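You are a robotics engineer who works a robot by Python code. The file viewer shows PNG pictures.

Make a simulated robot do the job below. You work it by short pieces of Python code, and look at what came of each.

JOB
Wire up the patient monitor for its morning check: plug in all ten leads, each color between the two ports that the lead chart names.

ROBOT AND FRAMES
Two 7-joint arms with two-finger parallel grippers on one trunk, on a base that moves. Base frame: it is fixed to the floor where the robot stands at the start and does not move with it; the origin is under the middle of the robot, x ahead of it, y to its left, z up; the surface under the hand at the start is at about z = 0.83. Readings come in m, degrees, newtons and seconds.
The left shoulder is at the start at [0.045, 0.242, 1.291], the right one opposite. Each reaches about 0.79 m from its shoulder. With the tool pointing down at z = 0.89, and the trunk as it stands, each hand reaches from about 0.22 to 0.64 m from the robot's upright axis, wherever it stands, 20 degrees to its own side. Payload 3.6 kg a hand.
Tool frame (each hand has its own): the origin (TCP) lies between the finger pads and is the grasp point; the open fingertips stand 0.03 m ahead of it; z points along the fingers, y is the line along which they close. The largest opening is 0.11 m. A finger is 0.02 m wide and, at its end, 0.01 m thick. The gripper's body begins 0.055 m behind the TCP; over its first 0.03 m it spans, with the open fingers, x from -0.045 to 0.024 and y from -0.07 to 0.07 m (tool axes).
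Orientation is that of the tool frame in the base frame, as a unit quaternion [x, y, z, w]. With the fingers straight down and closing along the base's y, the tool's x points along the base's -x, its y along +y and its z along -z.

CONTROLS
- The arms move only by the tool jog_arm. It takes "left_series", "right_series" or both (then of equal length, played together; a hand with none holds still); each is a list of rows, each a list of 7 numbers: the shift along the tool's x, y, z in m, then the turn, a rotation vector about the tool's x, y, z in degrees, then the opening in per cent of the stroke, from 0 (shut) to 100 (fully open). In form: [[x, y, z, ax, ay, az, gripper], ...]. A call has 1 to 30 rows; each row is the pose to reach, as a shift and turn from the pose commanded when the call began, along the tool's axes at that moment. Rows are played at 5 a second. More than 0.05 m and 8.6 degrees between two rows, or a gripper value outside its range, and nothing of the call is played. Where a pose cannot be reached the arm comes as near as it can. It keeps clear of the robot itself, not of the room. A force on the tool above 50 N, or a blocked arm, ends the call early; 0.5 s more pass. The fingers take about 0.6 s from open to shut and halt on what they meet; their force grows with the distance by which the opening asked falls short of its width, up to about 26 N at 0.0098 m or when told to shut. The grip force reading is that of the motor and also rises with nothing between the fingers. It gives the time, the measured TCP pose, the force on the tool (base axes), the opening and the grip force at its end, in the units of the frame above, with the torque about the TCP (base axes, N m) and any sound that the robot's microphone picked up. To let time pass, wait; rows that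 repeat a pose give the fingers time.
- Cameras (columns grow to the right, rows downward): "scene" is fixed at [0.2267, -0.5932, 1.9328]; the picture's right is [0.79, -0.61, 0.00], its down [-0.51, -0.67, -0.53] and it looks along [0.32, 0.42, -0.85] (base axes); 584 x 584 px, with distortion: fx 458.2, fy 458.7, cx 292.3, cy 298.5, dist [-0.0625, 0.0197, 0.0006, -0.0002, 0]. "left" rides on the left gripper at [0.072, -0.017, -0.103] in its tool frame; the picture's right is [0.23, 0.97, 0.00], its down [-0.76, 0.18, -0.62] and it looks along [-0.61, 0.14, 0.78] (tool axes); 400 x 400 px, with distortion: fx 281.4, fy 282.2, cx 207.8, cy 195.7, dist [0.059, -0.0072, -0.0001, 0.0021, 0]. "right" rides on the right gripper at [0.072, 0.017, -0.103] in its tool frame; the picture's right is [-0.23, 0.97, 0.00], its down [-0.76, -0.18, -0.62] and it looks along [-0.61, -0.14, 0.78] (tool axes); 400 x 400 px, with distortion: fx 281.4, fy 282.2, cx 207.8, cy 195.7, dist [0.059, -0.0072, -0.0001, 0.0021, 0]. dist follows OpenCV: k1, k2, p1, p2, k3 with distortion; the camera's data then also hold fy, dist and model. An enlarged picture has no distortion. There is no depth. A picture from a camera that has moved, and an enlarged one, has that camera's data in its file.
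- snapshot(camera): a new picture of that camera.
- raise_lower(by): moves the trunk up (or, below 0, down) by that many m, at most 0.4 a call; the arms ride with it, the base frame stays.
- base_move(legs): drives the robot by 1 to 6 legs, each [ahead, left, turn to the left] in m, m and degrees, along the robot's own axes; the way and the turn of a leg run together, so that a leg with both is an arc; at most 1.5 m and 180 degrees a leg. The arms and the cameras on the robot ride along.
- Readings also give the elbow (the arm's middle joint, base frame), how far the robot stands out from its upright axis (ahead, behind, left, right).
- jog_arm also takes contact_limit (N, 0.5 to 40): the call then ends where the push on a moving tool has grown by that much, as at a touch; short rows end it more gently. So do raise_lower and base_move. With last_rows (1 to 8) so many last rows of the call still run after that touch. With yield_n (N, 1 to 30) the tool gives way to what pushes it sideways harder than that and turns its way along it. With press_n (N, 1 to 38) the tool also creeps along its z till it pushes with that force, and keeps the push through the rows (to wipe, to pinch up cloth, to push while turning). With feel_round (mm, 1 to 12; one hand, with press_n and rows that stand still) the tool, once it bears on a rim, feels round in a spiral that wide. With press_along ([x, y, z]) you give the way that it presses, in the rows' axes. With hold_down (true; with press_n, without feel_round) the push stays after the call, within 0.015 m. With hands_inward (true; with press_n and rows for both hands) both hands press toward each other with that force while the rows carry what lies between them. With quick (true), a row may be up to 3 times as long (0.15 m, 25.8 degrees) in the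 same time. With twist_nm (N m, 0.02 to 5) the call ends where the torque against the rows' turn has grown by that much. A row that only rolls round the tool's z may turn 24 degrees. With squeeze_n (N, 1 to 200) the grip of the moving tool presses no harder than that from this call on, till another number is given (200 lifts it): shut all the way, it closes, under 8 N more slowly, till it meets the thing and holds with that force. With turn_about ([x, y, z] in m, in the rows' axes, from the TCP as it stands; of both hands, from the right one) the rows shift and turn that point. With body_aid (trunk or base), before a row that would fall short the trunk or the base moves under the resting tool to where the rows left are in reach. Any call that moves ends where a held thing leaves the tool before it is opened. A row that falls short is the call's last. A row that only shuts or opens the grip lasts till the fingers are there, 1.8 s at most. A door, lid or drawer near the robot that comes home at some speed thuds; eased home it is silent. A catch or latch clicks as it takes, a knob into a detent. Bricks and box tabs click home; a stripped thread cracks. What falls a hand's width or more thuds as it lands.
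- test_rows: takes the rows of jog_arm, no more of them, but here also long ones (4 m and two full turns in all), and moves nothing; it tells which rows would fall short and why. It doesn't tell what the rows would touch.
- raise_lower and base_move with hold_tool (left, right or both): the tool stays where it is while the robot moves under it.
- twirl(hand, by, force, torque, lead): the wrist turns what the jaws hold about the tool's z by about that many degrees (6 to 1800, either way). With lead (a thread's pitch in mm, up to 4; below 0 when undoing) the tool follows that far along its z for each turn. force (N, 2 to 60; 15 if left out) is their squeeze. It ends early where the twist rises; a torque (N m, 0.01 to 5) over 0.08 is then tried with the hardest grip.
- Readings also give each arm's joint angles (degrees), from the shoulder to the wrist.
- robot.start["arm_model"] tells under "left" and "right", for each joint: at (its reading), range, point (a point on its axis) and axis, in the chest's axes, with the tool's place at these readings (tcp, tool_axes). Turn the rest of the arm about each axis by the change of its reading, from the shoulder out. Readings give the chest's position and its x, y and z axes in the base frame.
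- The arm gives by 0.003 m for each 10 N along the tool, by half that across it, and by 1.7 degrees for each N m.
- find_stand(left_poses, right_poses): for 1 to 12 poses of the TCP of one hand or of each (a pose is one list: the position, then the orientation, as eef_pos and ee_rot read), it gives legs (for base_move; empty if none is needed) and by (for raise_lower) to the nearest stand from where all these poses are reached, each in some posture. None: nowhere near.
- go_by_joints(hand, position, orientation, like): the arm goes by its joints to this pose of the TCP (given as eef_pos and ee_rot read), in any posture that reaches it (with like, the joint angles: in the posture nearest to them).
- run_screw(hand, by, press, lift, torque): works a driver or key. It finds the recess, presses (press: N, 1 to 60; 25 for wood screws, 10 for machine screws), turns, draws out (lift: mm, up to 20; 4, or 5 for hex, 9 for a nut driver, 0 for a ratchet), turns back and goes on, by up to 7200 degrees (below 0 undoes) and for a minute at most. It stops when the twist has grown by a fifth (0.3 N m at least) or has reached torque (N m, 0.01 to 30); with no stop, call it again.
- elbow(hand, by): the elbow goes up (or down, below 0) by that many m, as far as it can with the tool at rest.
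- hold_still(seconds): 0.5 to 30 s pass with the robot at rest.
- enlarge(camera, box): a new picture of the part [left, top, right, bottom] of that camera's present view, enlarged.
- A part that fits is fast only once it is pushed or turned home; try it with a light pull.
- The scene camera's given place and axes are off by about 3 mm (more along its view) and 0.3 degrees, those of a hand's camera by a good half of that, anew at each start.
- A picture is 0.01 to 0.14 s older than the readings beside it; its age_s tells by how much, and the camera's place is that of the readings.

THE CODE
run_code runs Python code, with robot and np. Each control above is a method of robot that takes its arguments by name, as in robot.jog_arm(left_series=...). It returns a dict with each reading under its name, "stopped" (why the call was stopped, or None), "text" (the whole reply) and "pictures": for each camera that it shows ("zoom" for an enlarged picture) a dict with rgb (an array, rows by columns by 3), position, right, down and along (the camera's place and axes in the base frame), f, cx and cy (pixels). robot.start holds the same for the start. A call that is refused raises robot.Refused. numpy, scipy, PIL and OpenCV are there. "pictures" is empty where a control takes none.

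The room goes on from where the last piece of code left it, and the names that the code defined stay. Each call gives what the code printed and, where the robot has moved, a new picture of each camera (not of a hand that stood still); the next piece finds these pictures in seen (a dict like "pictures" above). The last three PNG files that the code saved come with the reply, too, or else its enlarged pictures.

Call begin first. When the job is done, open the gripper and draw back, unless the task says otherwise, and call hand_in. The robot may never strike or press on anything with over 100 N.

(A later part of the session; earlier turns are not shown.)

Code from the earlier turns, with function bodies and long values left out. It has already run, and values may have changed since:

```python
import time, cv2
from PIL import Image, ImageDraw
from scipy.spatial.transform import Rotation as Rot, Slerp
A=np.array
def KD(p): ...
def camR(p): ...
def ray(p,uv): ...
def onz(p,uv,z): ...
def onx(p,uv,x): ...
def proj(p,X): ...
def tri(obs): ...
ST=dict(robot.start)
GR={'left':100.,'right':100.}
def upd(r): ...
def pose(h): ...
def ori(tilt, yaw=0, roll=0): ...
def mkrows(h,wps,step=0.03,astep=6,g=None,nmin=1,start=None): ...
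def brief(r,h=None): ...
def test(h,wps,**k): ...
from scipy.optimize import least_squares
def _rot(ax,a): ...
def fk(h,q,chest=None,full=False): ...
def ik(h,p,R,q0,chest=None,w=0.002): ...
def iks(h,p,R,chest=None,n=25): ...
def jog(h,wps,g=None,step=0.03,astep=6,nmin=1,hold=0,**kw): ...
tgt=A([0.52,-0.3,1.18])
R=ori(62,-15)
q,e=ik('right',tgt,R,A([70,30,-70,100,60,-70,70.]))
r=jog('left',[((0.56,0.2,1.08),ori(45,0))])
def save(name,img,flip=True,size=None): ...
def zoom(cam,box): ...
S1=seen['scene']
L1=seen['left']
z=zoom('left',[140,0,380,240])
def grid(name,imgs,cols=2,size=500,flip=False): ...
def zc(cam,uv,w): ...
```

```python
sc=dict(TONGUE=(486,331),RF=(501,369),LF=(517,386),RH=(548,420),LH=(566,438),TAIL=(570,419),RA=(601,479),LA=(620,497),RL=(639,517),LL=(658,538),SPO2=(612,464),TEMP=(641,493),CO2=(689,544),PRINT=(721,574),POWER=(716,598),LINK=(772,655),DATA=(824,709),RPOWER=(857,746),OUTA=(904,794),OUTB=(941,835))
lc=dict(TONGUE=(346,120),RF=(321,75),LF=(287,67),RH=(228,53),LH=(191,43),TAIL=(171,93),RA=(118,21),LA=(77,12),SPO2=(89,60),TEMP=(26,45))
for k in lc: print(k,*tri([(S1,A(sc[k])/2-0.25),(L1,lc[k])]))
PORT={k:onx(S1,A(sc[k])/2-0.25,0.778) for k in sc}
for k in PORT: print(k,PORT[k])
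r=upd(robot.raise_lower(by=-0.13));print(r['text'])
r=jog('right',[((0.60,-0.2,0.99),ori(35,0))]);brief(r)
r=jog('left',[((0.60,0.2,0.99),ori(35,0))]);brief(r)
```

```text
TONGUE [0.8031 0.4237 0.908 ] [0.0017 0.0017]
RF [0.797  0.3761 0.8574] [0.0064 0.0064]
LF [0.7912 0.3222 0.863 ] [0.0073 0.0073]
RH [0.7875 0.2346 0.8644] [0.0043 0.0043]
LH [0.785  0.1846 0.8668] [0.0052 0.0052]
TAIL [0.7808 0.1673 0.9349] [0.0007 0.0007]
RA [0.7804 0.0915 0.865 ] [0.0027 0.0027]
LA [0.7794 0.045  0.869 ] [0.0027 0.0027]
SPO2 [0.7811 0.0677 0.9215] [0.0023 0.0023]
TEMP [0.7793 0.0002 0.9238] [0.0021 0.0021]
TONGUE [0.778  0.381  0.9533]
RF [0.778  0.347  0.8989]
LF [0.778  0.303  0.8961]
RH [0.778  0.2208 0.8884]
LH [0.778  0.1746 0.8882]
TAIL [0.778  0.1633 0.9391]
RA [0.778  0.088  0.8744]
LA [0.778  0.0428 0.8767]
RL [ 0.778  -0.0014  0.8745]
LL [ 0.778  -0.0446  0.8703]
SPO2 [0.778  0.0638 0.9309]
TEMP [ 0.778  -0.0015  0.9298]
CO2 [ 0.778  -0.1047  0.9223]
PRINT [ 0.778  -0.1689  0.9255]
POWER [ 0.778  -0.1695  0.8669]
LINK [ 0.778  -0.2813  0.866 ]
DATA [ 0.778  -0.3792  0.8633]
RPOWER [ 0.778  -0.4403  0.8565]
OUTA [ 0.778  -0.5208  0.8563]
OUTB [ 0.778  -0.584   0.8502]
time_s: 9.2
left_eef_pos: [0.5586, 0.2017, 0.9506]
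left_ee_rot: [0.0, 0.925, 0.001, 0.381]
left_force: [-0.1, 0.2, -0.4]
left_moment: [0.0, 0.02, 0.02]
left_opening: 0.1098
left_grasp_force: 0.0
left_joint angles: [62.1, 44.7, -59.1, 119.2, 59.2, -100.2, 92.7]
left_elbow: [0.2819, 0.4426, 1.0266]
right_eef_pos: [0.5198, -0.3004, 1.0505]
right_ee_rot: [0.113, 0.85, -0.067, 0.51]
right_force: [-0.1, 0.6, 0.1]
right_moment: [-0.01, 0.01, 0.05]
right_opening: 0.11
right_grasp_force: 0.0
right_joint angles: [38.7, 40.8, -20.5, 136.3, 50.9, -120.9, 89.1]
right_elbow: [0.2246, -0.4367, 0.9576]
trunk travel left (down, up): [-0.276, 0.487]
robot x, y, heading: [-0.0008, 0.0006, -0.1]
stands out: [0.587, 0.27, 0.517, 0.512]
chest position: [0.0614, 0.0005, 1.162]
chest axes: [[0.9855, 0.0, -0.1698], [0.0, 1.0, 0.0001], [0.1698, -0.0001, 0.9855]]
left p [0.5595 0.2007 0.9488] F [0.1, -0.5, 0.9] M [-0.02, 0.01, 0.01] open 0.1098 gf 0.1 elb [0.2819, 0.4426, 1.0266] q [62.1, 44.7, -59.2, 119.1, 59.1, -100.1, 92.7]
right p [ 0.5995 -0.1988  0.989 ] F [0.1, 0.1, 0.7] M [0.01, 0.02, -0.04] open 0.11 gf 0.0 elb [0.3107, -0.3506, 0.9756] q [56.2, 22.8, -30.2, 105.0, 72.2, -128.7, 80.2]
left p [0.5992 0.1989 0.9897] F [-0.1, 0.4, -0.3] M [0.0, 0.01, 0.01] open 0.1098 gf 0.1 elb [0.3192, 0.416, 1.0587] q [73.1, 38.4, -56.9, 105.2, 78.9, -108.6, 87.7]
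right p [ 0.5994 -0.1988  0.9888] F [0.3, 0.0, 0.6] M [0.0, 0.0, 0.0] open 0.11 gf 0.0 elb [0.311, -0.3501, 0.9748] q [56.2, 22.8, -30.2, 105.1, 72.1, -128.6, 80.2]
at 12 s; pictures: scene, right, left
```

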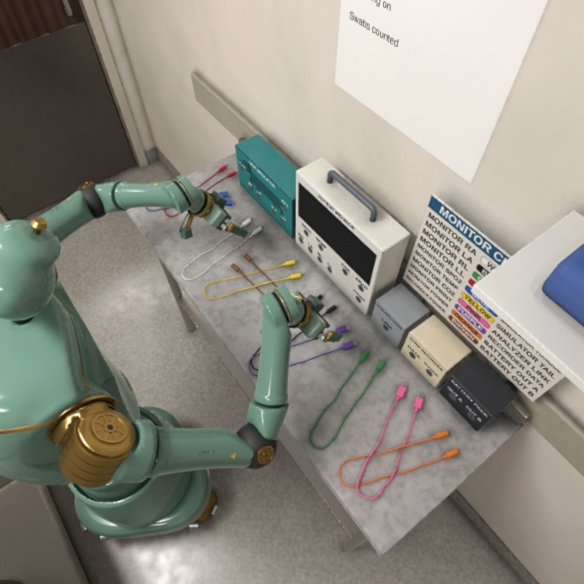

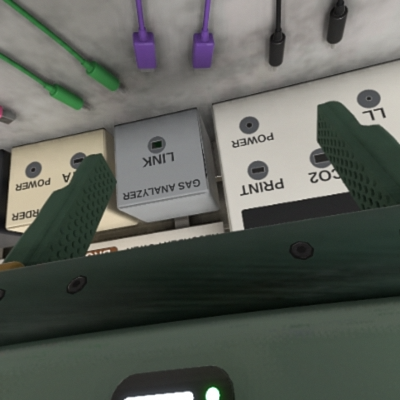

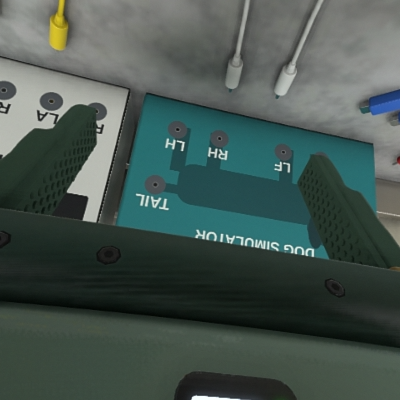

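```python
for k in sc:
    p=PORT[k]
    for i in range(4): p=onx(S1,A(sc[k])/2-0.25,0.781+0.019*p[1])
    PORT[k]=p
FLAT={'TONGUE','SPO2','CO2','PRINT','LINK','DATA'}
FYAW=-1.1
def axes_face():
    a=np.radians(FYAW);return A([np.cos(a),np.sin(a),0]),A([-np.sin(a),np.cos(a),0]),A([0,0,1.])
def rectify(p,C,eu,ev,half,res):
    n=int(round(2*half/res));g=(np.arange(n)-(n-1)/2)*res
    U,V=np.meshgrid(g,g);X=C+U[...,None]*eu+V[...,None]*ev
    c=(X.reshape(-1,3)-p['position'])@camR(p)
    x=c[:,0]/c[:,2];y=c[:,1]/c[:,2]
    K,D=KD(p);r2=x*x+y*y;k=1+D[0]*r2+D[1]*r2*r2
    xd=x*k+2*D[2]*x*y+D[3]*(r2+2*x*x);yd=y*k+D[2]*(r2+2*y*y)+2*D[3]*x*y
    mu=(K[0,0]*xd+K[0,2]).reshape(n,n).astype('f');mv=(K[1,1]*yd+K[1,2]).reshape(n,n).astype('f')
    return cv2.remap(p['rgb'],mu,mv,cv2.INTER_CUBIC,borderValue=0)
def port_find(p,C,half=0.022,res=0.0001,flat=False):
    ex,ey,ez=axes_face()
    im=rectify(p,C,-ey,-ez,half,res);n=im.shape[0]
    f=cv2.GaussianBlur(im.astype('f'),(0,0),2.0)
    gx=cv2.Sobel(f,cv2.CV_32F,1,0);gy=cv2.Sobel(f,cv2.CV_32F,0,1)
    mag=np.sqrt((gx**2+gy**2).sum(2));mag=np.minimum(mag,25)
    best=None
    for R in (85,88,91,94,97,100,103):
        k=np.zeros((2*R+5,2*R+5),'f');cv2.circle(k,(R+2,R+2),R,1,2);k/=k.sum()
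        s=cv2.filter2D(mag,-1,k,borderType=cv2.BORDER_CONSTANT)
        j=np.unravel_index(s.argmax(),s.shape)
        if best is None or s[j]>best[0]: best=(s[j],j[1],j[0],R)
    _,cx,cy,R=best
    for it in range(2):
        th=np.linspace(0,2*np.pi,120,endpoint=False);rr=np.arange(-9,9.01,0.5)+R
        mu=(cx+np.outer(np.cos(th),rr)).astype('f');mv=(cy+np.outer(np.sin(th),rr)).astype('f')
        pr=cv2.remap(f,mu,mv,cv2.INTER_LINEAR);d=np.linalg.norm(np.diff(pr,axis=1),axis=2)
        j=d.argmax(1);re=[]
        for a in range(120):
            lo,hi=max(0,j[a]-4),min(d.shape[1],j[a]+5);w=d[a,lo:hi]**3;re.append(((rr[lo:hi]+.25)*w).sum()/(w.sum()+1e-9))
        re=A(re);Mx=np.c_[np.cos(th),np.sin(th),np.ones(120),np.cos(2*th),np.sin(2*th)];w=np.ones(120)
        for i in range(6):
            c=np.linalg.lstsq(Mx*w[:,None],re*w,rcond=None)[0];e=re-Mx@c;w=1/np.sqrt(1+(e/0.8)**2)
        cx+=c[0];cy+=c[1];R=c[2]
    X=C-ey*(cx-(n-1)/2)*res-ez*(cy-(n-1)/2)*res
    o=im.copy();cv2.circle(o,(int(round(cx)),int(round(cy))),int(R),(255,0,0),1);cv2.drawMarker(o,(int(round(cx)),int(round(cy))),(0,255,0),cv2.MARKER_CROSS,14,1)
    return X,R*res,(np.abs(e)<1.5).mean(),o
def campic(cam): return robot.snapshot(camera=cam)['pictures'][cam]
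def zoom_at(cam,base,X,size=0.05,minw=None):
    uv=proj(base,X);d=(A(X)-base['position'])@base['along']
    w=int(max(base['f']*size/d,minw or (40 if cam=='scene' else 50)))
    w=min(w,380)
    return zc(cam,uv,w)
t=time.time();outs=[]
for cam,ks in(('left',['LH','RH','LF','TAIL','LA','RL']),('right',['POWER','PRINT','LINK','RPOWER','LL']),('scene',['RA','LINK','OUTA','LF','TONGUE'])):
    b=seen[cam]
    for k in ks:
        z=zoom_at(cam,b,PORT[k]);X,R,q,o=port_find(z,PORT[k]);outs.append(o);print(cam,k,X,round(R,5),round(q,2))
grid('a',outs,cols=4,size=300);print(time.time()-t)
```

```text
left LH [0.7844 0.1793 0.884 ] 0.00975 0.26
left RH [0.7855 0.2361 0.8817] 0.00819 0.2
left LF [0.7871 0.3201 0.8681] 0.0096 0.25
left TAIL [0.7845 0.1825 0.923 ] 0.00869 0.22
left LA [0.7818 0.0444 0.8821] 0.00599 0.31
left RL [0.781  0.001  0.8626] 0.00756 0.16
right POWER [ 0.7776 -0.1786  0.8806] 0.00868 0.22
right PRINT [ 0.778  -0.1583  0.9382] 0.00829 0.26
right LINK [ 0.7757 -0.2791  0.8686] 0.00846 0.31
right RPOWER [ 0.7726 -0.4412  0.8792] 0.0096 0.2
right LL [ 0.7801 -0.0482  0.8796] 0.00839 0.26
scene RA [0.7827 0.0906 0.8642] 0.01111 0.93
scene LINK [ 0.7756 -0.2831  0.8657] 0.0082 0.22
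scene OUTA [ 0.7711 -0.5232  0.8718] 0.011 1.0
scene LF [0.787  0.3149 0.8831] 0.00811 0.17
scene TONGUE [0.7887 0.4063 0.9274] 0.01022 0.18
17.02283763885498
at 12 s; pictures: a.png
```

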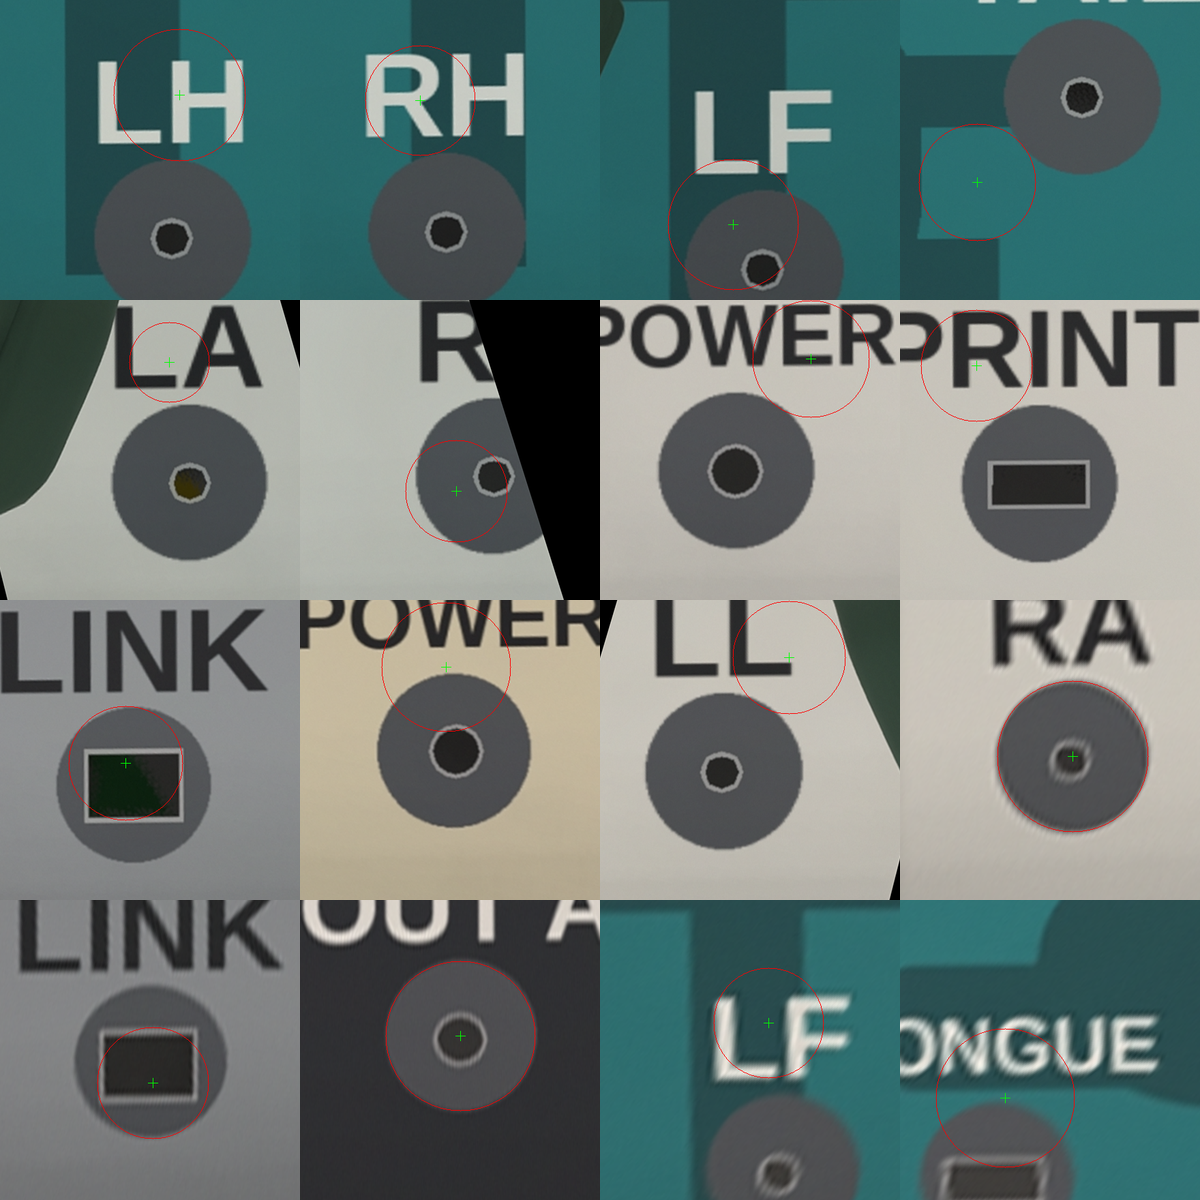

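```python
def port_find(p,C,half=0.028,res=0.0001):
    ex,ey,ez=axes_face()
    im=rectify(p,C,-ey,-ez,half,res);n=im.shape[0]
    f=cv2.GaussianBlur(im.astype('f'),(0,0),2.0)
    gx=cv2.Sobel(f,cv2.CV_32F,1,0);gy=cv2.Sobel(f,cv2.CV_32F,0,1)
    jxx=(gx*gx).sum(2);jyy=(gy*gy).sum(2);jxy=(gx*gy).sum(2);m2=jxx+jyy+1e-6
    w=np.minimum(np.sqrt(m2),20)/20;c2=(w*(jxx-jyy)/m2).astype('f');s2=(w*2*jxy/m2).astype('f')
    best=None
    for R in (109,112,115,118):
        k=np.zeros((2*R+5,2*R+5),'f');cv2.circle(k,(R+2,R+2),R,1,2);k/=k.sum()
        yy,xx=np.mgrid[-R-2:R+3,-R-2:R+3];t=np.arctan2(yy,xx)
        s=cv2.filter2D(c2,-1,(k*np.cos(2*t)).astype('f'),borderType=cv2.BORDER_CONSTANT)+cv2.filter2D(s2,-1,(k*np.sin(2*t)).astype('f'),borderType=cv2.BORDER_CONSTANT)
        j=np.unravel_index(s.argmax(),s.shape)
        if best is None or s[j]>best[0]: best=(s[j],j[1],j[0],R)
    _,cx,cy,R=best
    for it in range(2):
        th=np.linspace(0,2*np.pi,120,endpoint=False);rr=np.arange(-8,8.01,0.5)+R
        mu=(cx+np.outer(np.cos(th),rr)).astype('f');mv=(cy+np.outer(np.sin(th),rr)).astype('f')
        pr=cv2.remap(f,mu,mv,cv2.INTER_LINEAR);d=np.linalg.norm(np.diff(pr,axis=1),axis=2)
        j=d.argmax(1);re=[]
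        for a in range(120):
            lo,hi=max(0,j[a]-4),min(d.shape[1],j[a]+5);w=d[a,lo:hi]**3;re.append(((rr[lo:hi]+.25)*w).sum()/(w.sum()+1e-9))
        re=A(re);Mx=np.c_[np.cos(th),np.sin(th),np.ones(120)];w=np.ones(120)
        for i in range(8):
            c=np.linalg.lstsq(Mx*w[:,None],re*w,rcond=None)[0];e=re-Mx@c;w=1/np.sqrt(1+(e/1.0)**2)
        cx+=c[0];cy+=c[1];R=c[2]
    X=C-ey*(cx-(n-1)/2)*res-ez*(cy-(n-1)/2)*res
    o=im.copy();cv2.circle(o,(int(round(cx)),int(round(cy))),int(R),(255,0,0),1);cv2.drawMarker(o,(int(round(cx)),int(round(cy))),(0,255,0),cv2.MARKER_CROSS,14,1)
    return X,R*res,(np.abs(e)<2).mean(),o
OBS=[]
def meta(p): return {a:b for a,b in p.items() if a!='rgb'}
VIEW=[0]
def survey(cam,ks=None,name='a',show=True,qmin=0.75):
    b=campic(cam);outs=[];VIEW[0]+=1
    for k in ks or PORT:
        d=(PORT[k]-b['position'])@b['along']
        if d<0.03: continue
        c=(PORT[k]-b['position'])@camR(b)
        if max(abs(c[0]/c[2]),abs(c[1]/c[2]))>0.8: continue
        uv=proj(b,PORT[k])
        if cam!='scene' and not(12<uv[0]<388 and 12<uv[1]<240): continue
        z=zoom_at(cam,b,PORT[k],0.055);X,R,q,o=port_find(z,PORT[k])
        ok=q>qmin and 0.0107<R<0.0120
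        if ok: OBS.append(dict(cam=cam,k=k,p=meta(z),uv=proj(z,X),X=X,R=R,view=VIEW[0]));outs.append(o)
        if show: print(cam,k,X,round(R,5),round(q,2),'' if ok else 'BAD')
    if outs and name: grid(name,outs,cols=5,size=220)
survey('scene',name='a');survey('left',name='b');survey('right',name='c')
```

```text
scene TONGUE [0.7887 0.4075 0.9156] 0.01121 0.69 BAD
scene RF [0.7879 0.3638 0.8608] 0.01111 0.68 BAD
scene LF [0.7869 0.3128 0.8615] 0.01114 0.75 BAD
scene RH [0.7854 0.2319 0.8624] 0.01116 0.87 
scene LH [0.7844 0.1811 0.863 ] 0.01117 0.9 
scene TAIL [0.7842 0.1684 0.9337] 0.0111 0.96 
scene RA [0.7827 0.0905 0.8642] 0.01111 0.95 
scene LA [0.7819 0.0449 0.8648] 0.01109 0.97 
scene RL [ 0.781  -0.0007  0.8653] 0.01112 0.97 
scene LL [ 0.7801 -0.0461  0.8659] 0.01112 0.98 
scene SPO2 [0.7823 0.0674 0.9199] 0.01113 0.98 
scene TEMP [ 0.781  -0.0003  0.9207] 0.01117 0.98 
scene CO2 [ 0.779  -0.1062  0.922 ] 0.01114 0.98 
scene PRINT [ 0.7777 -0.1718  0.9227] 0.01116 0.99 
scene POWER [ 0.7777 -0.1719  0.8675] 0.01108 0.98 
scene LINK [ 0.7756 -0.2828  0.8689] 0.01113 1.0 
scene DATA [ 0.7737 -0.383   0.8701] 0.01108 1.0 
scene RPOWER [ 0.7726 -0.4431  0.8709] 0.01112 1.0 
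scene OUTA [ 0.7711 -0.5233  0.8719] 0.0111 1.0 
scene OUTB [ 0.7699 -0.5833  0.8727] 0.01116 1.0 
left TONGUE [0.7884 0.387  0.9507] 0.01177 0.33 BAD
left RF [0.7876 0.3487 0.8974] 0.01169 0.22 BAD
left LF [0.787  0.3156 0.8616] 0.01157 0.84 
left RH [0.7854 0.2321 0.8625] 0.0115 0.93 
left LH [0.7844 0.1803 0.863 ] 0.01146 1.0 
left TAIL [0.7842 0.1671 0.9356] 0.01142 1.0 
left RA [0.7827 0.0879 0.8639] 0.01137 0.72 BAD
left LA [0.7818 0.0415 0.8644] 0.01137 1.0 
left SPO2 [0.7821 0.0597 0.9403] 0.01128 0.25 BAD
right LL [ 0.7803 -0.0386  0.8629] 0.01148 1.0 
right CO2 [ 0.7791 -0.1006  0.9204] 0.01148 0.69 BAD
right PRINT [ 0.7778 -0.1675  0.921 ] 0.01145 1.0 
right POWER [ 0.7778 -0.1677  0.8643] 0.01141 1.0 
right LINK [ 0.7757 -0.2803  0.8654] 0.01134 1.0 
right DATA [ 0.7737 -0.3818  0.8664] 0.01125 0.78 
right RPOWER [ 0.7726 -0.4423  0.867 ] 0.01126 1.0
at 12 s; pictures: a.png, b.png, c.png
```

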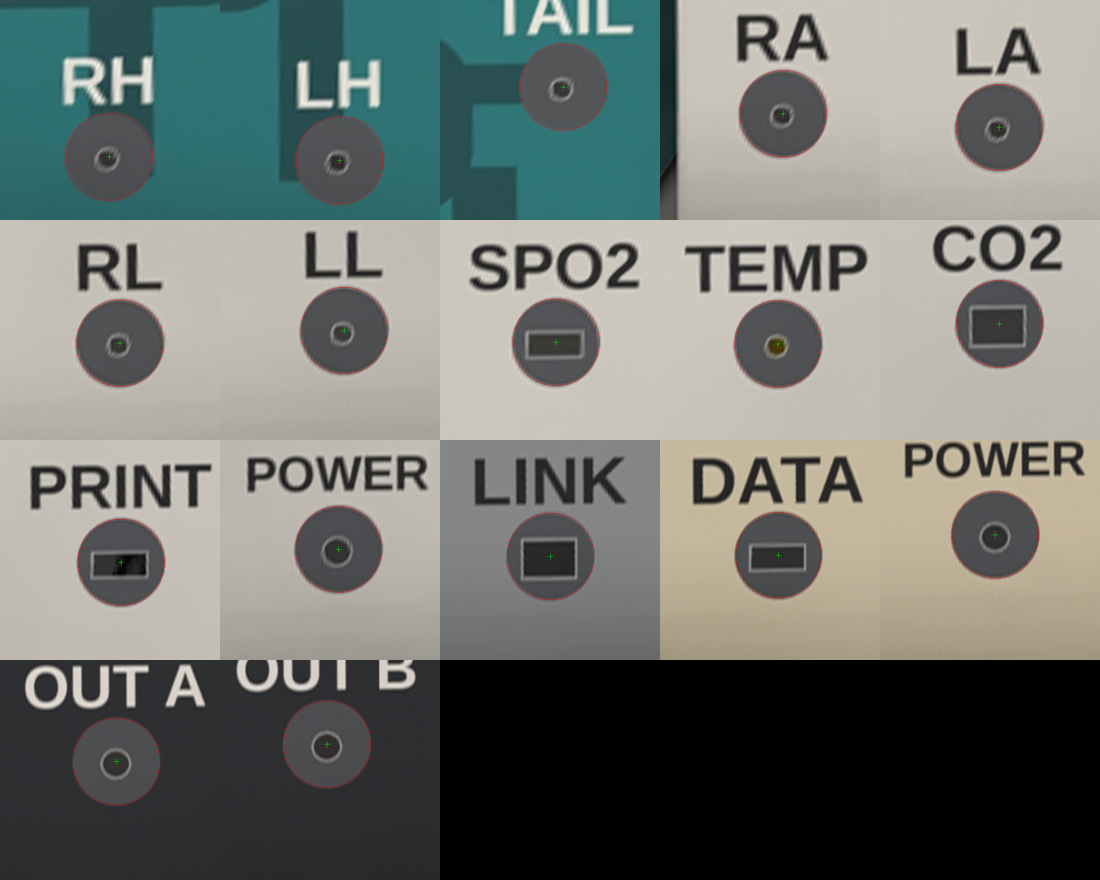

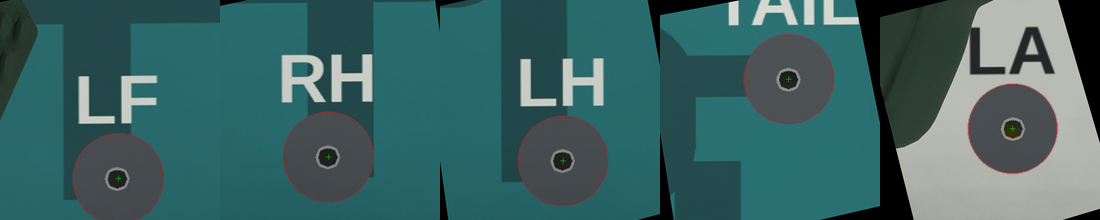

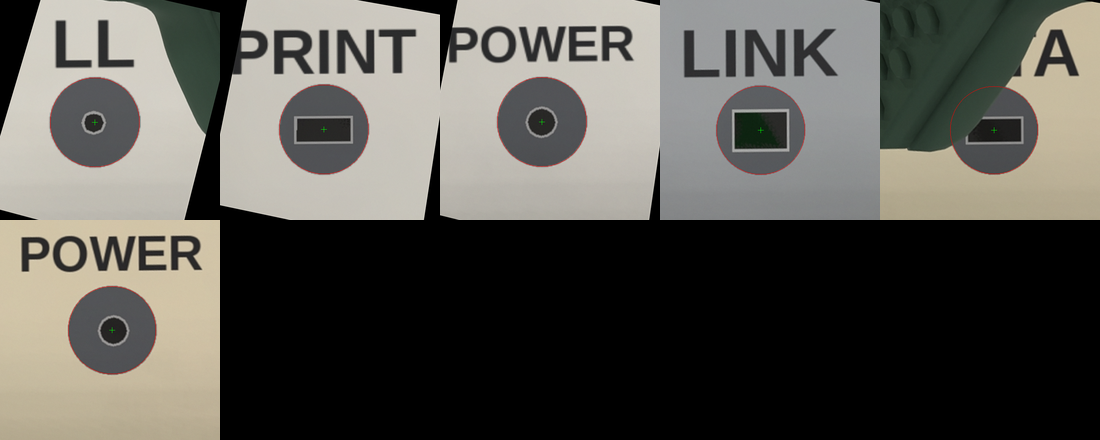

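```python
for o in OBS:
    if o['cam']=='scene': PORT[o['k']]=o['X'].copy()
PORT['TONGUE']=A([0.7887,0.4075,0.9156]);PORT['RF']=A([0.7879,0.3638,0.8608]);PORT['LF']=A([0.7869,0.3128,0.8615])
for k in PORT: PORT[k]=PORT[k]-[0.006,0,0]
r=upd(robot.raise_lower(by=0.03))
t=time.time()
for p,R in [((0.66,0.33,0.96),ori(40,5)),((0.68,0.24,0.94),ori(45,-15)),((0.64,0.25,0.95),ori(45,20,-15)),((0.66,0.08,0.96),ori(35,0,10)),((0.60,0.1,1.0),ori(30,-20))]:
    tx=test('left',[(p,R)])
    if 'every row' not in tx: print(tx);continue
    jog('left',[(p,R)],hold=2);n=len(OBS);survey('left',name=None,show=False);print([o['k'] for o in OBS[n:]],ST['left_elbow'])
jog('left',[((0.58,0.28,1.0),ori(35,0))])
print(time.time()-t)
```

```text
['TONGUE', 'RF', 'LF', 'RH'] [0.2796, 0.4439, 1.0714]
['LF', 'RH', 'LH', 'TAIL', 'RA', 'LA'] [0.2945, 0.4131, 1.0512]
['TONGUE', 'RF', 'LF', 'RH', 'LH'] [0.2771, 0.4109, 1.022]
['RH', 'LH', 'TAIL', 'RA', 'LA', 'LL', 'SPO2', 'TEMP'] [0.3591, 0.2591, 1.0586]
['RH', 'LH', 'RA', 'LA', 'RL', 'LL', 'SPO2', 'TEMP'] [0.3372, 0.3397, 1.0556]
46.77449607849121
at 23 s; pictures: scene, right, left, 132_zoom.png, 133_zoom.png, 134_zoom.png
```

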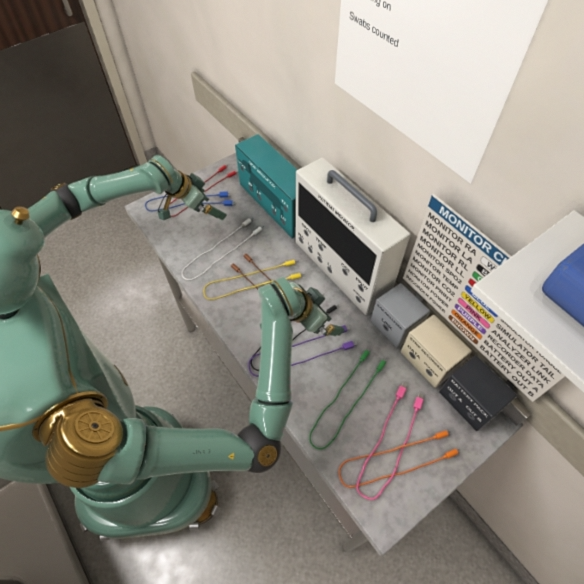

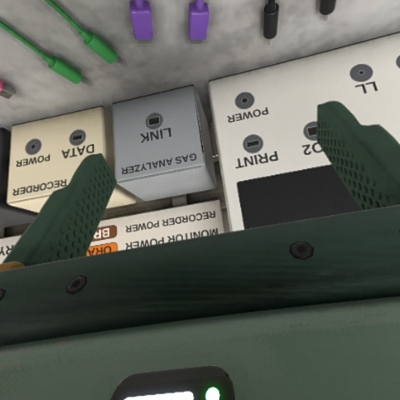

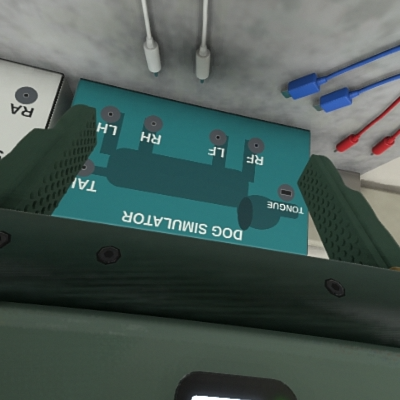

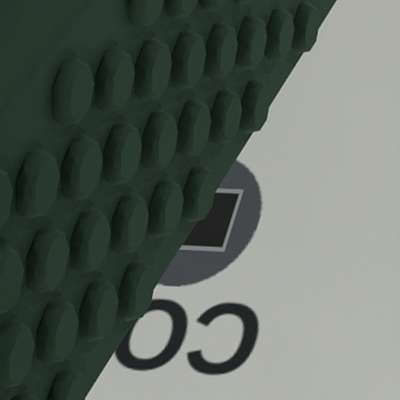

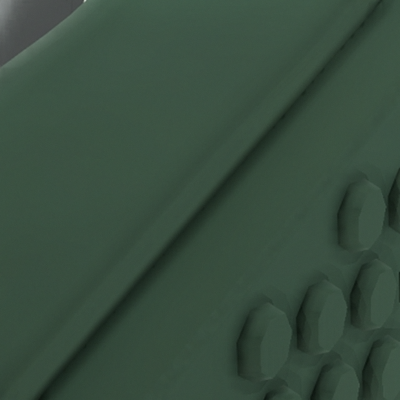

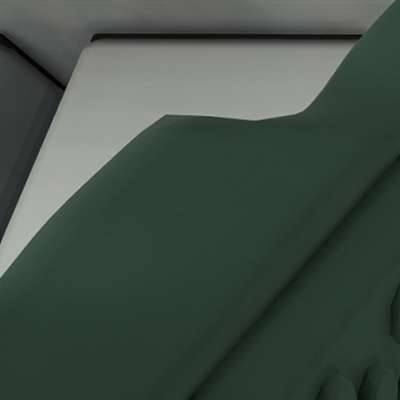

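```python
for p,R in [((0.66,-0.33,0.96),ori(40,-5)),((0.60,-0.40,0.98),ori(40,-25)),((0.68,-0.24,0.94),ori(45,15)),((0.64,-0.25,0.95),ori(45,-20,15)),((0.66,-0.08,0.96),ori(35,0,-10)),((0.60,-0.06,1.0),ori(30,20))]:
    tx=test('right',[(p,R)])
    if 'every row' not in tx: print(tx);continue
    jog('right',[(p,R)],hold=2);n=len(OBS);survey('right',name=None,show=False);print([o['k'] for o in OBS[n:]],ST['right_elbow'])
jog('right',[((0.58,-0.25,1.0),ori(35,0))])
CAL={c:np.zeros(6) for c in('scene','left','right')}
def fix(p,cam,c=None):
    c=CAL[cam] if c is None else c
    Rm=camR(p);u,_,vt=np.linalg.svd(Rm);Rm=u@vt
    q=dict(p);q['position']=A(p['position'])+Rm@c[:3];Rn=Rm@Rot.from_rotvec(c[3:]).as_matrix()
    q['right'],q['down'],q['along']=Rn.T;return q
def bundle(obs,verbose=True):
    ks=list(PORT);cams=['scene','left','right']
    def f(x,det=False):
        P=x[:3*len(ks)].reshape(-1,3);C=x[3*len(ks):-1].reshape(3,6);r0=x[-1];res=[];dd=[]
        for o in obs:
            p=fix(o['p'],o['cam'],C[cams.index(o['cam'])]);X=P[ks.index(o['k'])]
            c=(X-p['position'])@camR(p);n=(o['uv']-[p['cx'],p['cy']])/p['f']
            e=(c[:2]-n*c[2]);d0=(o['X']-o['p']['position'])@o['p']['along']
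            er=(o['R']*c[2]/d0-r0)
            res+=list(e/0.0003)+[er/(0.00005 if o['cam']!='scene' else 0.0002)];dd.append(np.r_[e,er])
        for i,s in enumerate((1.,0.6,0.6)): res+=list(C[i,:3]/(0.003*s))+list(C[i,3:]/(0.005*s))
        res+=list(((P-A([PORT[k] for k in ks]))/0.03).ravel())
        return A(dd) if det else A(res)
    x0=np.r_[A([PORT[k] for k in ks]).ravel(),A([CAL[c] for c in cams]).ravel(),0.011]
    s=least_squares(f,x0,loss='soft_l1',x_scale=0.001,max_nfev=15)
    P=s.x[:3*len(ks)].reshape(-1,3);C=s.x[3*len(ks):-1].reshape(3,6)
    for i,k in enumerate(ks): PORT[k]=P[i].copy()
    for i,c in enumerate(cams): CAL[c]=C[i].copy()
    dd=f(s.x,True)
    if verbose:
        for k in ks: print(k,PORT[k],sum(o['k']==k for o in obs))
        for c in cams: print(c,CAL[c][:3]*1000,np.degrees(CAL[c][3:]))
        print('R',s.x[-1])
        for v in sorted(set(o['view'] for o in obs)):
            m=A([o['view']==v for o in obs]);print(v,obs[m.argmax()]['cam'],m.sum(),'mean',(dd[m].mean(0)*1000).round(2),'sd',(dd[m].std(0)*1000).round(2))
t=time.time();bundle(OBS);print(time.time()-t)
```

```text
['LINK', 'DATA', 'RPOWER', 'OUTA'] [0.2744, -0.4136, 1.0248]
['DATA', 'RPOWER', 'OUTA', 'OUTB'] [0.238, -0.4528, 1.0284]
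['PRINT', 'POWER', 'LINK'] [0.2879, -0.3811, 1.0158]
['PRINT', 'POWER', 'LINK', 'DATA'] [0.2643, -0.363, 0.9753]
['LL', 'CO2', 'PRINT', 'POWER', 'LINK'] [0.3393, -0.2321, 1.0317]
['RA', 'LA', 'RL', 'LL', 'SPO2', 'TEMP', 'CO2', 'POWER'] [0.3312, -0.2604, 1.0151]
TONGUE [0.7826 0.4075 0.9164] 2
RF [0.7821 0.3636 0.8616] 2
LF [0.7808 0.3128 0.8625] 4
RH [0.7788 0.2315 0.8633] 7
LH [0.778  0.1809 0.8636] 6
TAIL [0.778  0.168  0.9344] 4
RA [0.7765 0.0904 0.8644] 5
LA [0.7758 0.0448 0.8647] 6
RL [ 0.7752 -0.0007  0.8654] 3
LL [ 0.7744 -0.0458  0.866 ] 6
SPO2 [0.7764 0.0673 0.9203] 4
TEMP [ 0.7752 -0.0003  0.9209] 4
CO2 [ 0.7731 -0.1067  0.9226] 3
PRINT [ 0.7717 -0.1714  0.9236] 5
POWER [ 0.7718 -0.1716  0.868 ] 6
LINK [ 0.77   -0.2819  0.869 ] 6
DATA [ 0.7684 -0.3817  0.8693] 5
RPOWER [ 0.7673 -0.4418  0.8701] 4
OUTA [ 0.7659 -0.5223  0.8713] 3
OUTB [ 0.7644 -0.5827  0.8724] 2
scene [-1.6287  1.0557 -0.08  ] [-0.0678 -0.1175  0.0207]
left [ 0.7722 -3.1016  1.9567] [ 0.0447  0.0012 -0.0035]
right [-3.0378  0.7817  0.4963] [-0.0222 -0.067  -0.025 ]
R 0.011193687961514534
1 scene 17 mean [-0.37  0.01 -0.09] sd [0.22 0.2  0.03]
2 left 5 mean [-0.09  0.47 -0.  ] sd [0.2  0.16 0.06]
3 right 6 mean [-0.17 -0.14 -0.05] sd [0.36 0.18 0.07]
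4 left 4 mean [ 1.43 -1.2   0.16] sd [0.58 0.77 0.06]
5 left 6 mean [0.57 0.02 0.03] sd [0.21 0.2  0.07]
6 left 5 mean [ 0.28 -1.03  0.08] sd [0.29 0.72 0.06]
7 left 8 mean [-2.18  0.25  0.01] sd [0.34 0.2  0.06]
8 left 8 mean [-0.13 -0.06 -0.02] sd [0.23 0.11 0.05]
9 right 4 mean [-0.75  1.73 -0.13] sd [0.57 0.4  0.06]
10 right 4 mean [-1.04  3.72 -0.04] sd [0.37 0.67 0.05]
11 right 3 mean [-0.09 -1.29 -0.08] sd [0.09 0.13 0.04]
12 right 4 mean [-0.53  0.76 -0.  ] sd [0.46 0.25 0.07]
13 right 5 mean [ 1.46 -1.76  0.01] sd [0.34 0.39 0.06]
14 right 8 mean [ 0.77 -0.14  0.05] sd [0.42 0.29 0.05]
6.663149118423462
at 36 s; pictures: scene, right, 189_zoom.png, 190_zoom.png, 191_zoom.png
```

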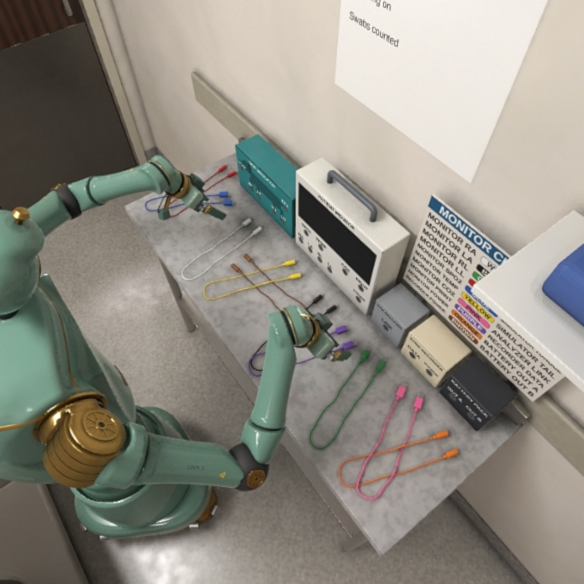

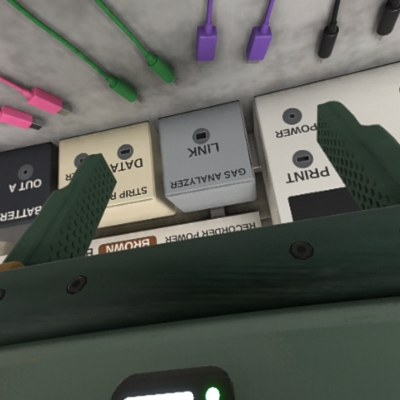

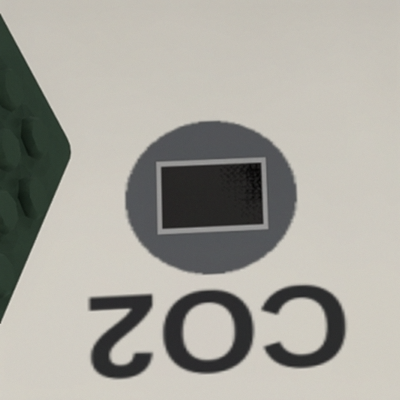

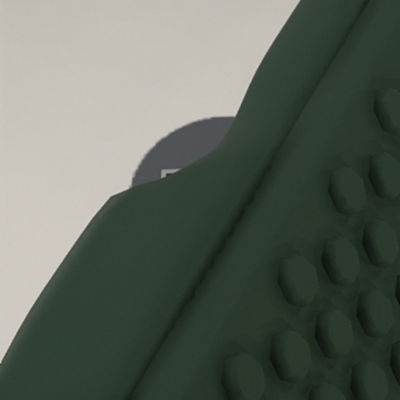

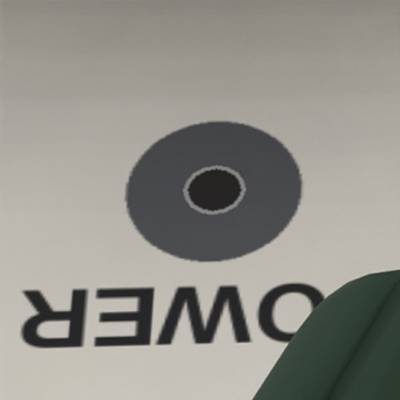

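```python
def bundle(obs,verbose=True,sv=0.0005,upd_=True):
    ks=list(PORT);cams=['scene','left','right'];nk=len(ks)
    ci=A([cams.index(o['cam']) for o in obs]);ki=A([ks.index(o['k']) for o in obs])
    views=sorted(set(o['view'] for o in obs));vi=A([views.index(o['view']) for o in obs]);nv=len(views)
    Rm=A([camR(fix(o['p'],o['cam'],np.zeros(6))) for o in obs]);O=A([o['p']['position'] for o in obs])
    N=A([(o['uv']-[o['p']['cx'],o['p']['cy']])/o['p']['f'] for o in obs])
    Rr=A([o['R']/((o['X']-o['p']['position'])@o['p']['along']) for o in obs])
    P0=A([PORT[k] for k in ks])
    def f(x,det=False):
        P=x[:3*nk].reshape(-1,3);C=x[3*nk:3*nk+18].reshape(3,6);V=x[3*nk+18:-1].reshape(nv,6);r0=x[-1]
        CC=C[ci]+V[vi]
        c=np.einsum('ni,nij->nj',P[ki]-O,Rm)-CC[:,:3];c=Rot.from_rotvec(CC[:,3:]).inv().apply(c)
        e=c[:,:2]-N*c[:,2:];er=Rr*c[:,2]-r0
        if det: return np.c_[e,er],V
        s=A([1,.6,.6])[:,None]
        return np.r_[(e/np.where(ci==0,0.0003,0.00015)[:,None]).ravel(),er/np.where(ci==0,0.0002,0.00004),(C[:,:3]/0.003/s).ravel(),(C[:,3:]/0.005/s).ravel(),(V[:,:3]/sv).ravel(),(V[:,3:]/(sv*2)).ravel(),((P-P0)/0.05).ravel()]
    x0=np.r_[P0.ravel(),A([CAL[c] for c in cams]).ravel(),np.zeros(6*nv),0.011]
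    s=least_squares(f,x0,method='lm');s=least_squares(f,s.x,loss='soft_l1',x_scale='jac',max_nfev=50)
    P=s.x[:3*nk].reshape(-1,3);C=s.x[3*nk:3*nk+18].reshape(3,6)
    if upd_:
        for i,k in enumerate(ks): PORT[k]=P[i].copy()
        for i,c in enumerate(cams): CAL[c]=C[i].copy()
    dd,V=f(s.x,True)
    if verbose:
        for i,k in enumerate(ks): print(k,P[i],sum(o['k']==k for o in obs))
        for i,c in enumerate(cams): print(c,C[i][:3]*1000,np.degrees(C[i][3:]))
        print('R',s.x[-1],s.cost)
        for j,v in enumerate(views):
            m=vi==j;print(v,obs[m.argmax()]['cam'],m.sum(),'mean',(dd[m].mean(0)*1000).round(2),'sd',(dd[m].std(0)*1000).round(2),(V[j,:3]*1000).round(1),np.degrees(V[j,3:]).round(2))
t=time.time();bundle(OBS);print(time.time()-t)
```

```text
TONGUE [0.7746 0.4042 0.9239] 2
RF [0.775  0.3613 0.8688] 2
LF [0.7743 0.3111 0.8691] 4
RH [0.7741 0.2312 0.8692] 7
LH [0.7738 0.1813 0.8693] 6
TAIL [0.7739 0.1685 0.9394] 4
RA [0.773  0.0915 0.8696] 5
LA [0.7726 0.0463 0.8698] 6
RL [0.7723 0.0014 0.8699] 3
LL [ 0.7721 -0.0435  0.8699] 6
SPO2 [0.7729 0.0685 0.9247] 4
TEMP [0.7722 0.0015 0.9249] 4
CO2 [ 0.7715 -0.1032  0.9251] 3
PRINT [ 0.771  -0.1681  0.9251] 5
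POWER [ 0.7711 -0.1682  0.8701] 6
LINK [ 0.7703 -0.2781  0.8702] 6
DATA [ 0.7696 -0.378   0.8703] 5
RPOWER [ 0.769  -0.4377  0.8705] 4
OUTA [ 0.7686 -0.518   0.8704] 3
OUTB [ 0.7681 -0.5778  0.8706] 2
scene [-0.3746  0.4511  1.6315] [ 0.0045 -0.285  -0.2546]
left [0.5875 0.2044 0.0941] [-0.0105  0.0058  0.0507]
right [0.2826 0.8843 1.3349] [-0.104   0.0114  0.0884]
R 0.011073247062285163 36.151333595638995
1 scene 17 mean [-0.  0. -0.] sd [0.09 0.08 0.03] [-0.  0.  0.] [ 0.   -0.01 -0.01]
2 left 5 mean [ 0.    0.01 -0.  ] sd [0.04 0.01 0.02] [ 0.2  0.3 -0.6] [-0.01 -0.01 -0.01]
3 right 6 mean [-0. -0.  0.] sd [0.05 0.02 0.03] [-0.1 -0.1 -0. ] [ 0.01 -0.01  0.03]
4 left 4 mean [ 0.   -0.01 -0.  ] sd [0.05 0.02 0.01] [ 0.1 -0.9  0.3] [0.02 0.01 0.02]
5 left 6 mean [-0.01  0.   -0.02] sd [0.05 0.03 0.02] [-0.7  0.4  0.4] [-0.03 -0.   -0.01]
6 left 5 mean [-0.    0.    0.01] sd [0.03 0.03 0.01] [-0.2  0.2 -0.3] [-0.01 -0.01 -0.01]
7 left 8 mean [0.   0.   0.02] sd [0.02 0.03 0.03] [0.  0.1 0.1] [ 0.   -0.    0.01]
8 left 8 mean [ 0.   -0.   -0.01] sd [0.03 0.02 0.03] [ 0.4 -0.8  0. ] [0.03 0.02 0.01]
9 right 4 mean [-0.    0.01 -0.01] sd [0.04 0.01 0.03] [-0.   1.1 -0.5] [-0.02 -0.01  0.01]
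10 right 4 mean [0.   0.01 0.01] sd [0.02 0.02 0.03] [0.  1.1 0.6] [-0.05 -0.    0.01]
11 right 3 mean [-0.   -0.01  0.02] sd [0.05 0.04 0.02] [ 0.  -0.7 -0.4] [ 0.03 -0.    0.01]
12 right 4 mean [-0.   -0.01 -0.  ] sd [0.01 0.03 0.03] [-0.2 -0.8 -0. ] [ 0.03 -0.02 -0.  ]
13 right 5 mean [ 0.   -0.01 -0.01] sd [0.06 0.05 0.02] [ 0.1 -0.7  0.2] [ 0.02  0.04 -0.02]
14 right 8 mean [0.   0.01 0.02] sd [0.03 0.04 0.02] [0.1 1.  0.3] [-0.03  0.01 -0.03]
0.3042490482330322
at 36 s; pictures: none, as the robot has not moved
```

```python
FYAW=-0.39
CAMT={h:None for h in('left','right')}
# camera pose in tool frame (nominal), from the given numbers refined by the readings
def cam_in_tool(h,p):
    P,R=pose(h);return R.inv().apply(p['position']-P),R.inv().as_matrix()@camR(p)
for h in CAMT:
    r=upd(robot.snapshot(camera=h));CAMT[h]=cam_in_tool(h,r['pictures'][h]);print(h,CAMT[h])
    print([k for k in r if k!='pictures'])
def annotate(im,C2,res,step,sx=1,sy=1,scale=1):
    # ticks: C2 = centre coords (u,v) in m
    n=im.shape[0];I=Image.fromarray(im).resize((n*scale,n*scale),Image.BICUBIC);d=ImageDraw.Draw(I,'RGBA');half=n*res/2
    for ax,s in((0,sx),(1,sy)):
        for v in np.arange(np.ceil((C2[ax]-half)/step),np.floor((C2[ax]+half)/step)+1)*step:
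            px=((v-C2[ax])*s/res+(n-1)/2+0.5)*scale-0.5
            if ax==0: d.line([(px,0),(px,n*scale)],fill=(255,255,0,70));d.text((px+2,2),'%.0f'%(v*1000),fill=(255,255,0,255))
            else: d.line([(0,px),(n*scale,px)],fill=(255,255,0,70));d.text((2,px+2),'%.0f'%(v*1000),fill=(255,255,0,255))
    return A(I)
outs=[]
for h in('left','right'):
    b=campic(h);P,R=pose(h);M=R.as_matrix()
    for s in(1,-1):
        C=P+M@A([0,s*0.055,0.005]);z=fix(zoom_at(h,b,C,0.06),h)
        im=rectify(z,C,M[:,0],M[:,2],0.035,0.00014);outs.append(annotate(im,(0,0.005),0.00014,0.005))
grid('a',outs,size=500)
```

```text
left (array([ 0.0736, -0.0175, -0.1035]), array([[ 0.2269, -0.7608, -0.608 ],
       [ 0.9739,  0.1785,  0.14  ],
       [ 0.002 , -0.6239,  0.7815]]))
['stopped', 'text', 'taken']
right (array([ 0.0728,  0.0171, -0.1035]), array([[-0.2267, -0.7624, -0.6062],
       [ 0.974 , -0.1748, -0.1444],
       [ 0.0041, -0.6231,  0.7821]]))
['stopped', 'text', 'taken']
at 36 s; pictures: a.png
```

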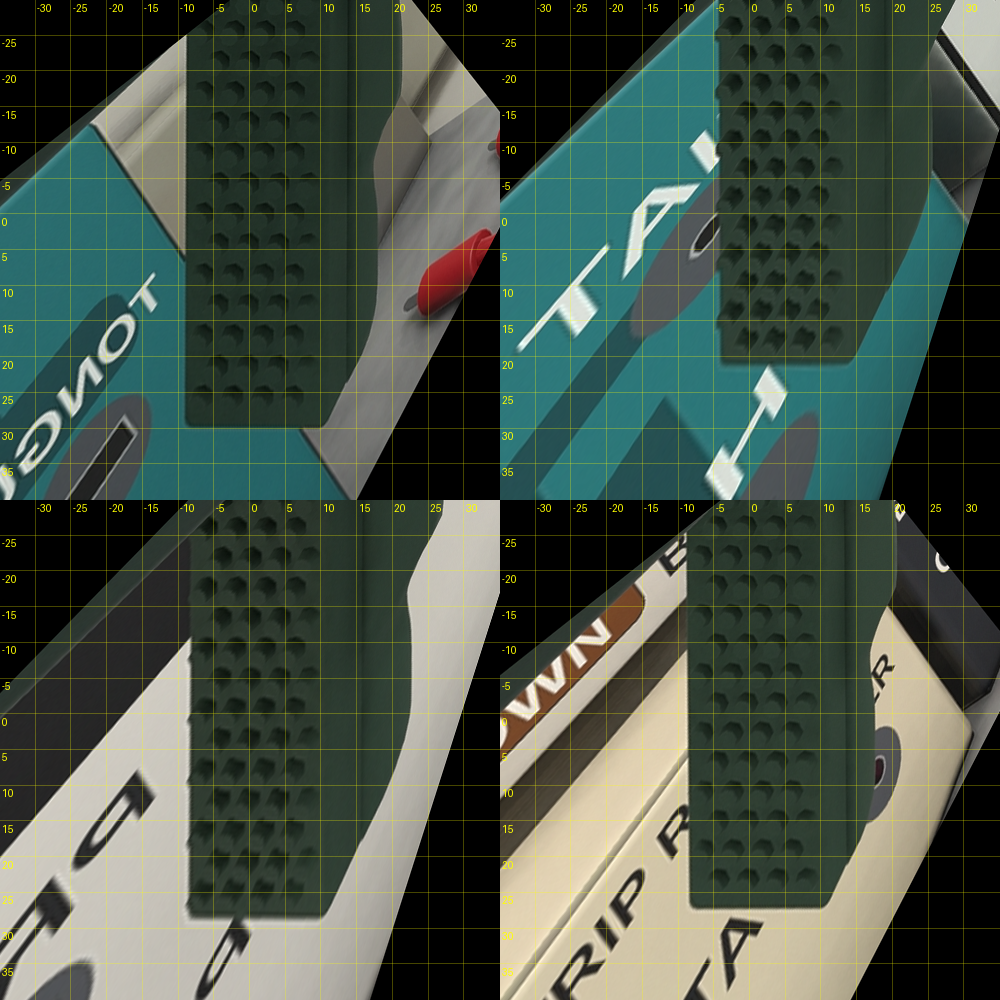

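```python
def nomR(h):
    s=1 if h=='left' else -1
    r=A([s*0.2272,0.9738,0]);a=A([-0.6069,s*0.1417,0.7820]);a/=np.linalg.norm(a);r=r-a*(r@a);r/=np.linalg.norm(r)
    return np.stack([r,np.cross(a,r),a],1)@Rot.from_rotvec(CAL[h][3:]).as_matrix()
CT={'left':A([0.072,-0.017,-0.103]),'right':A([0.072,0.017,-0.103])}
def intool(p,h):
    q=dict(p);q['position']=CT[h].copy();q['right'],q['down'],q['along']=nomR(h).T;return q
def zoom_tool(h,X,size):
    b=intool(robot.start['pictures'][h],h);return intool(zoom_at(h,b,A(X,float),size),h)
FZ={}
def grip(h,g,n=3,**kw):
    GR[h]=float(g);return upd(robot.jog_arm(**{h+'_series':[[0,0,0,0,0,0,float(g)]]*n},**kw))
outs=[]
for h in('left','right'):
    for s in(1,-1):
        C=A([0,s*ST[h+'_opening']/2,0.02]);z=zoom_tool(h,C,0.04);FZ[h,s,100]=(z,ST[h+'_opening'])
        outs.append(annotate(rectify(z,C,A([1.,0,0]),A([0,0,1.]),0.02,0.00008),(0,0.02),0.00008,0.002))
grid('a',outs,size=500)
outs=[]
for h in('left','right'):
    grip(h,0,4);print(ST[h+'_opening'])
    z=zoom_tool(h,(0.01,0,0.015),0.05);FZ[h,0,0]=(z,ST[h+'_opening'])
    outs.append(annotate(rectify(z,A([0.01,0,0.015]),A([0,1.,0]),A([0,0,1.]),0.02,0.00008),(0,0.015),0.00008,0.002))
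grid('b',outs,size=500)
```

```text
0.0
0.0
at 40 s; pictures: scene, right, left, a.png, b.png
```

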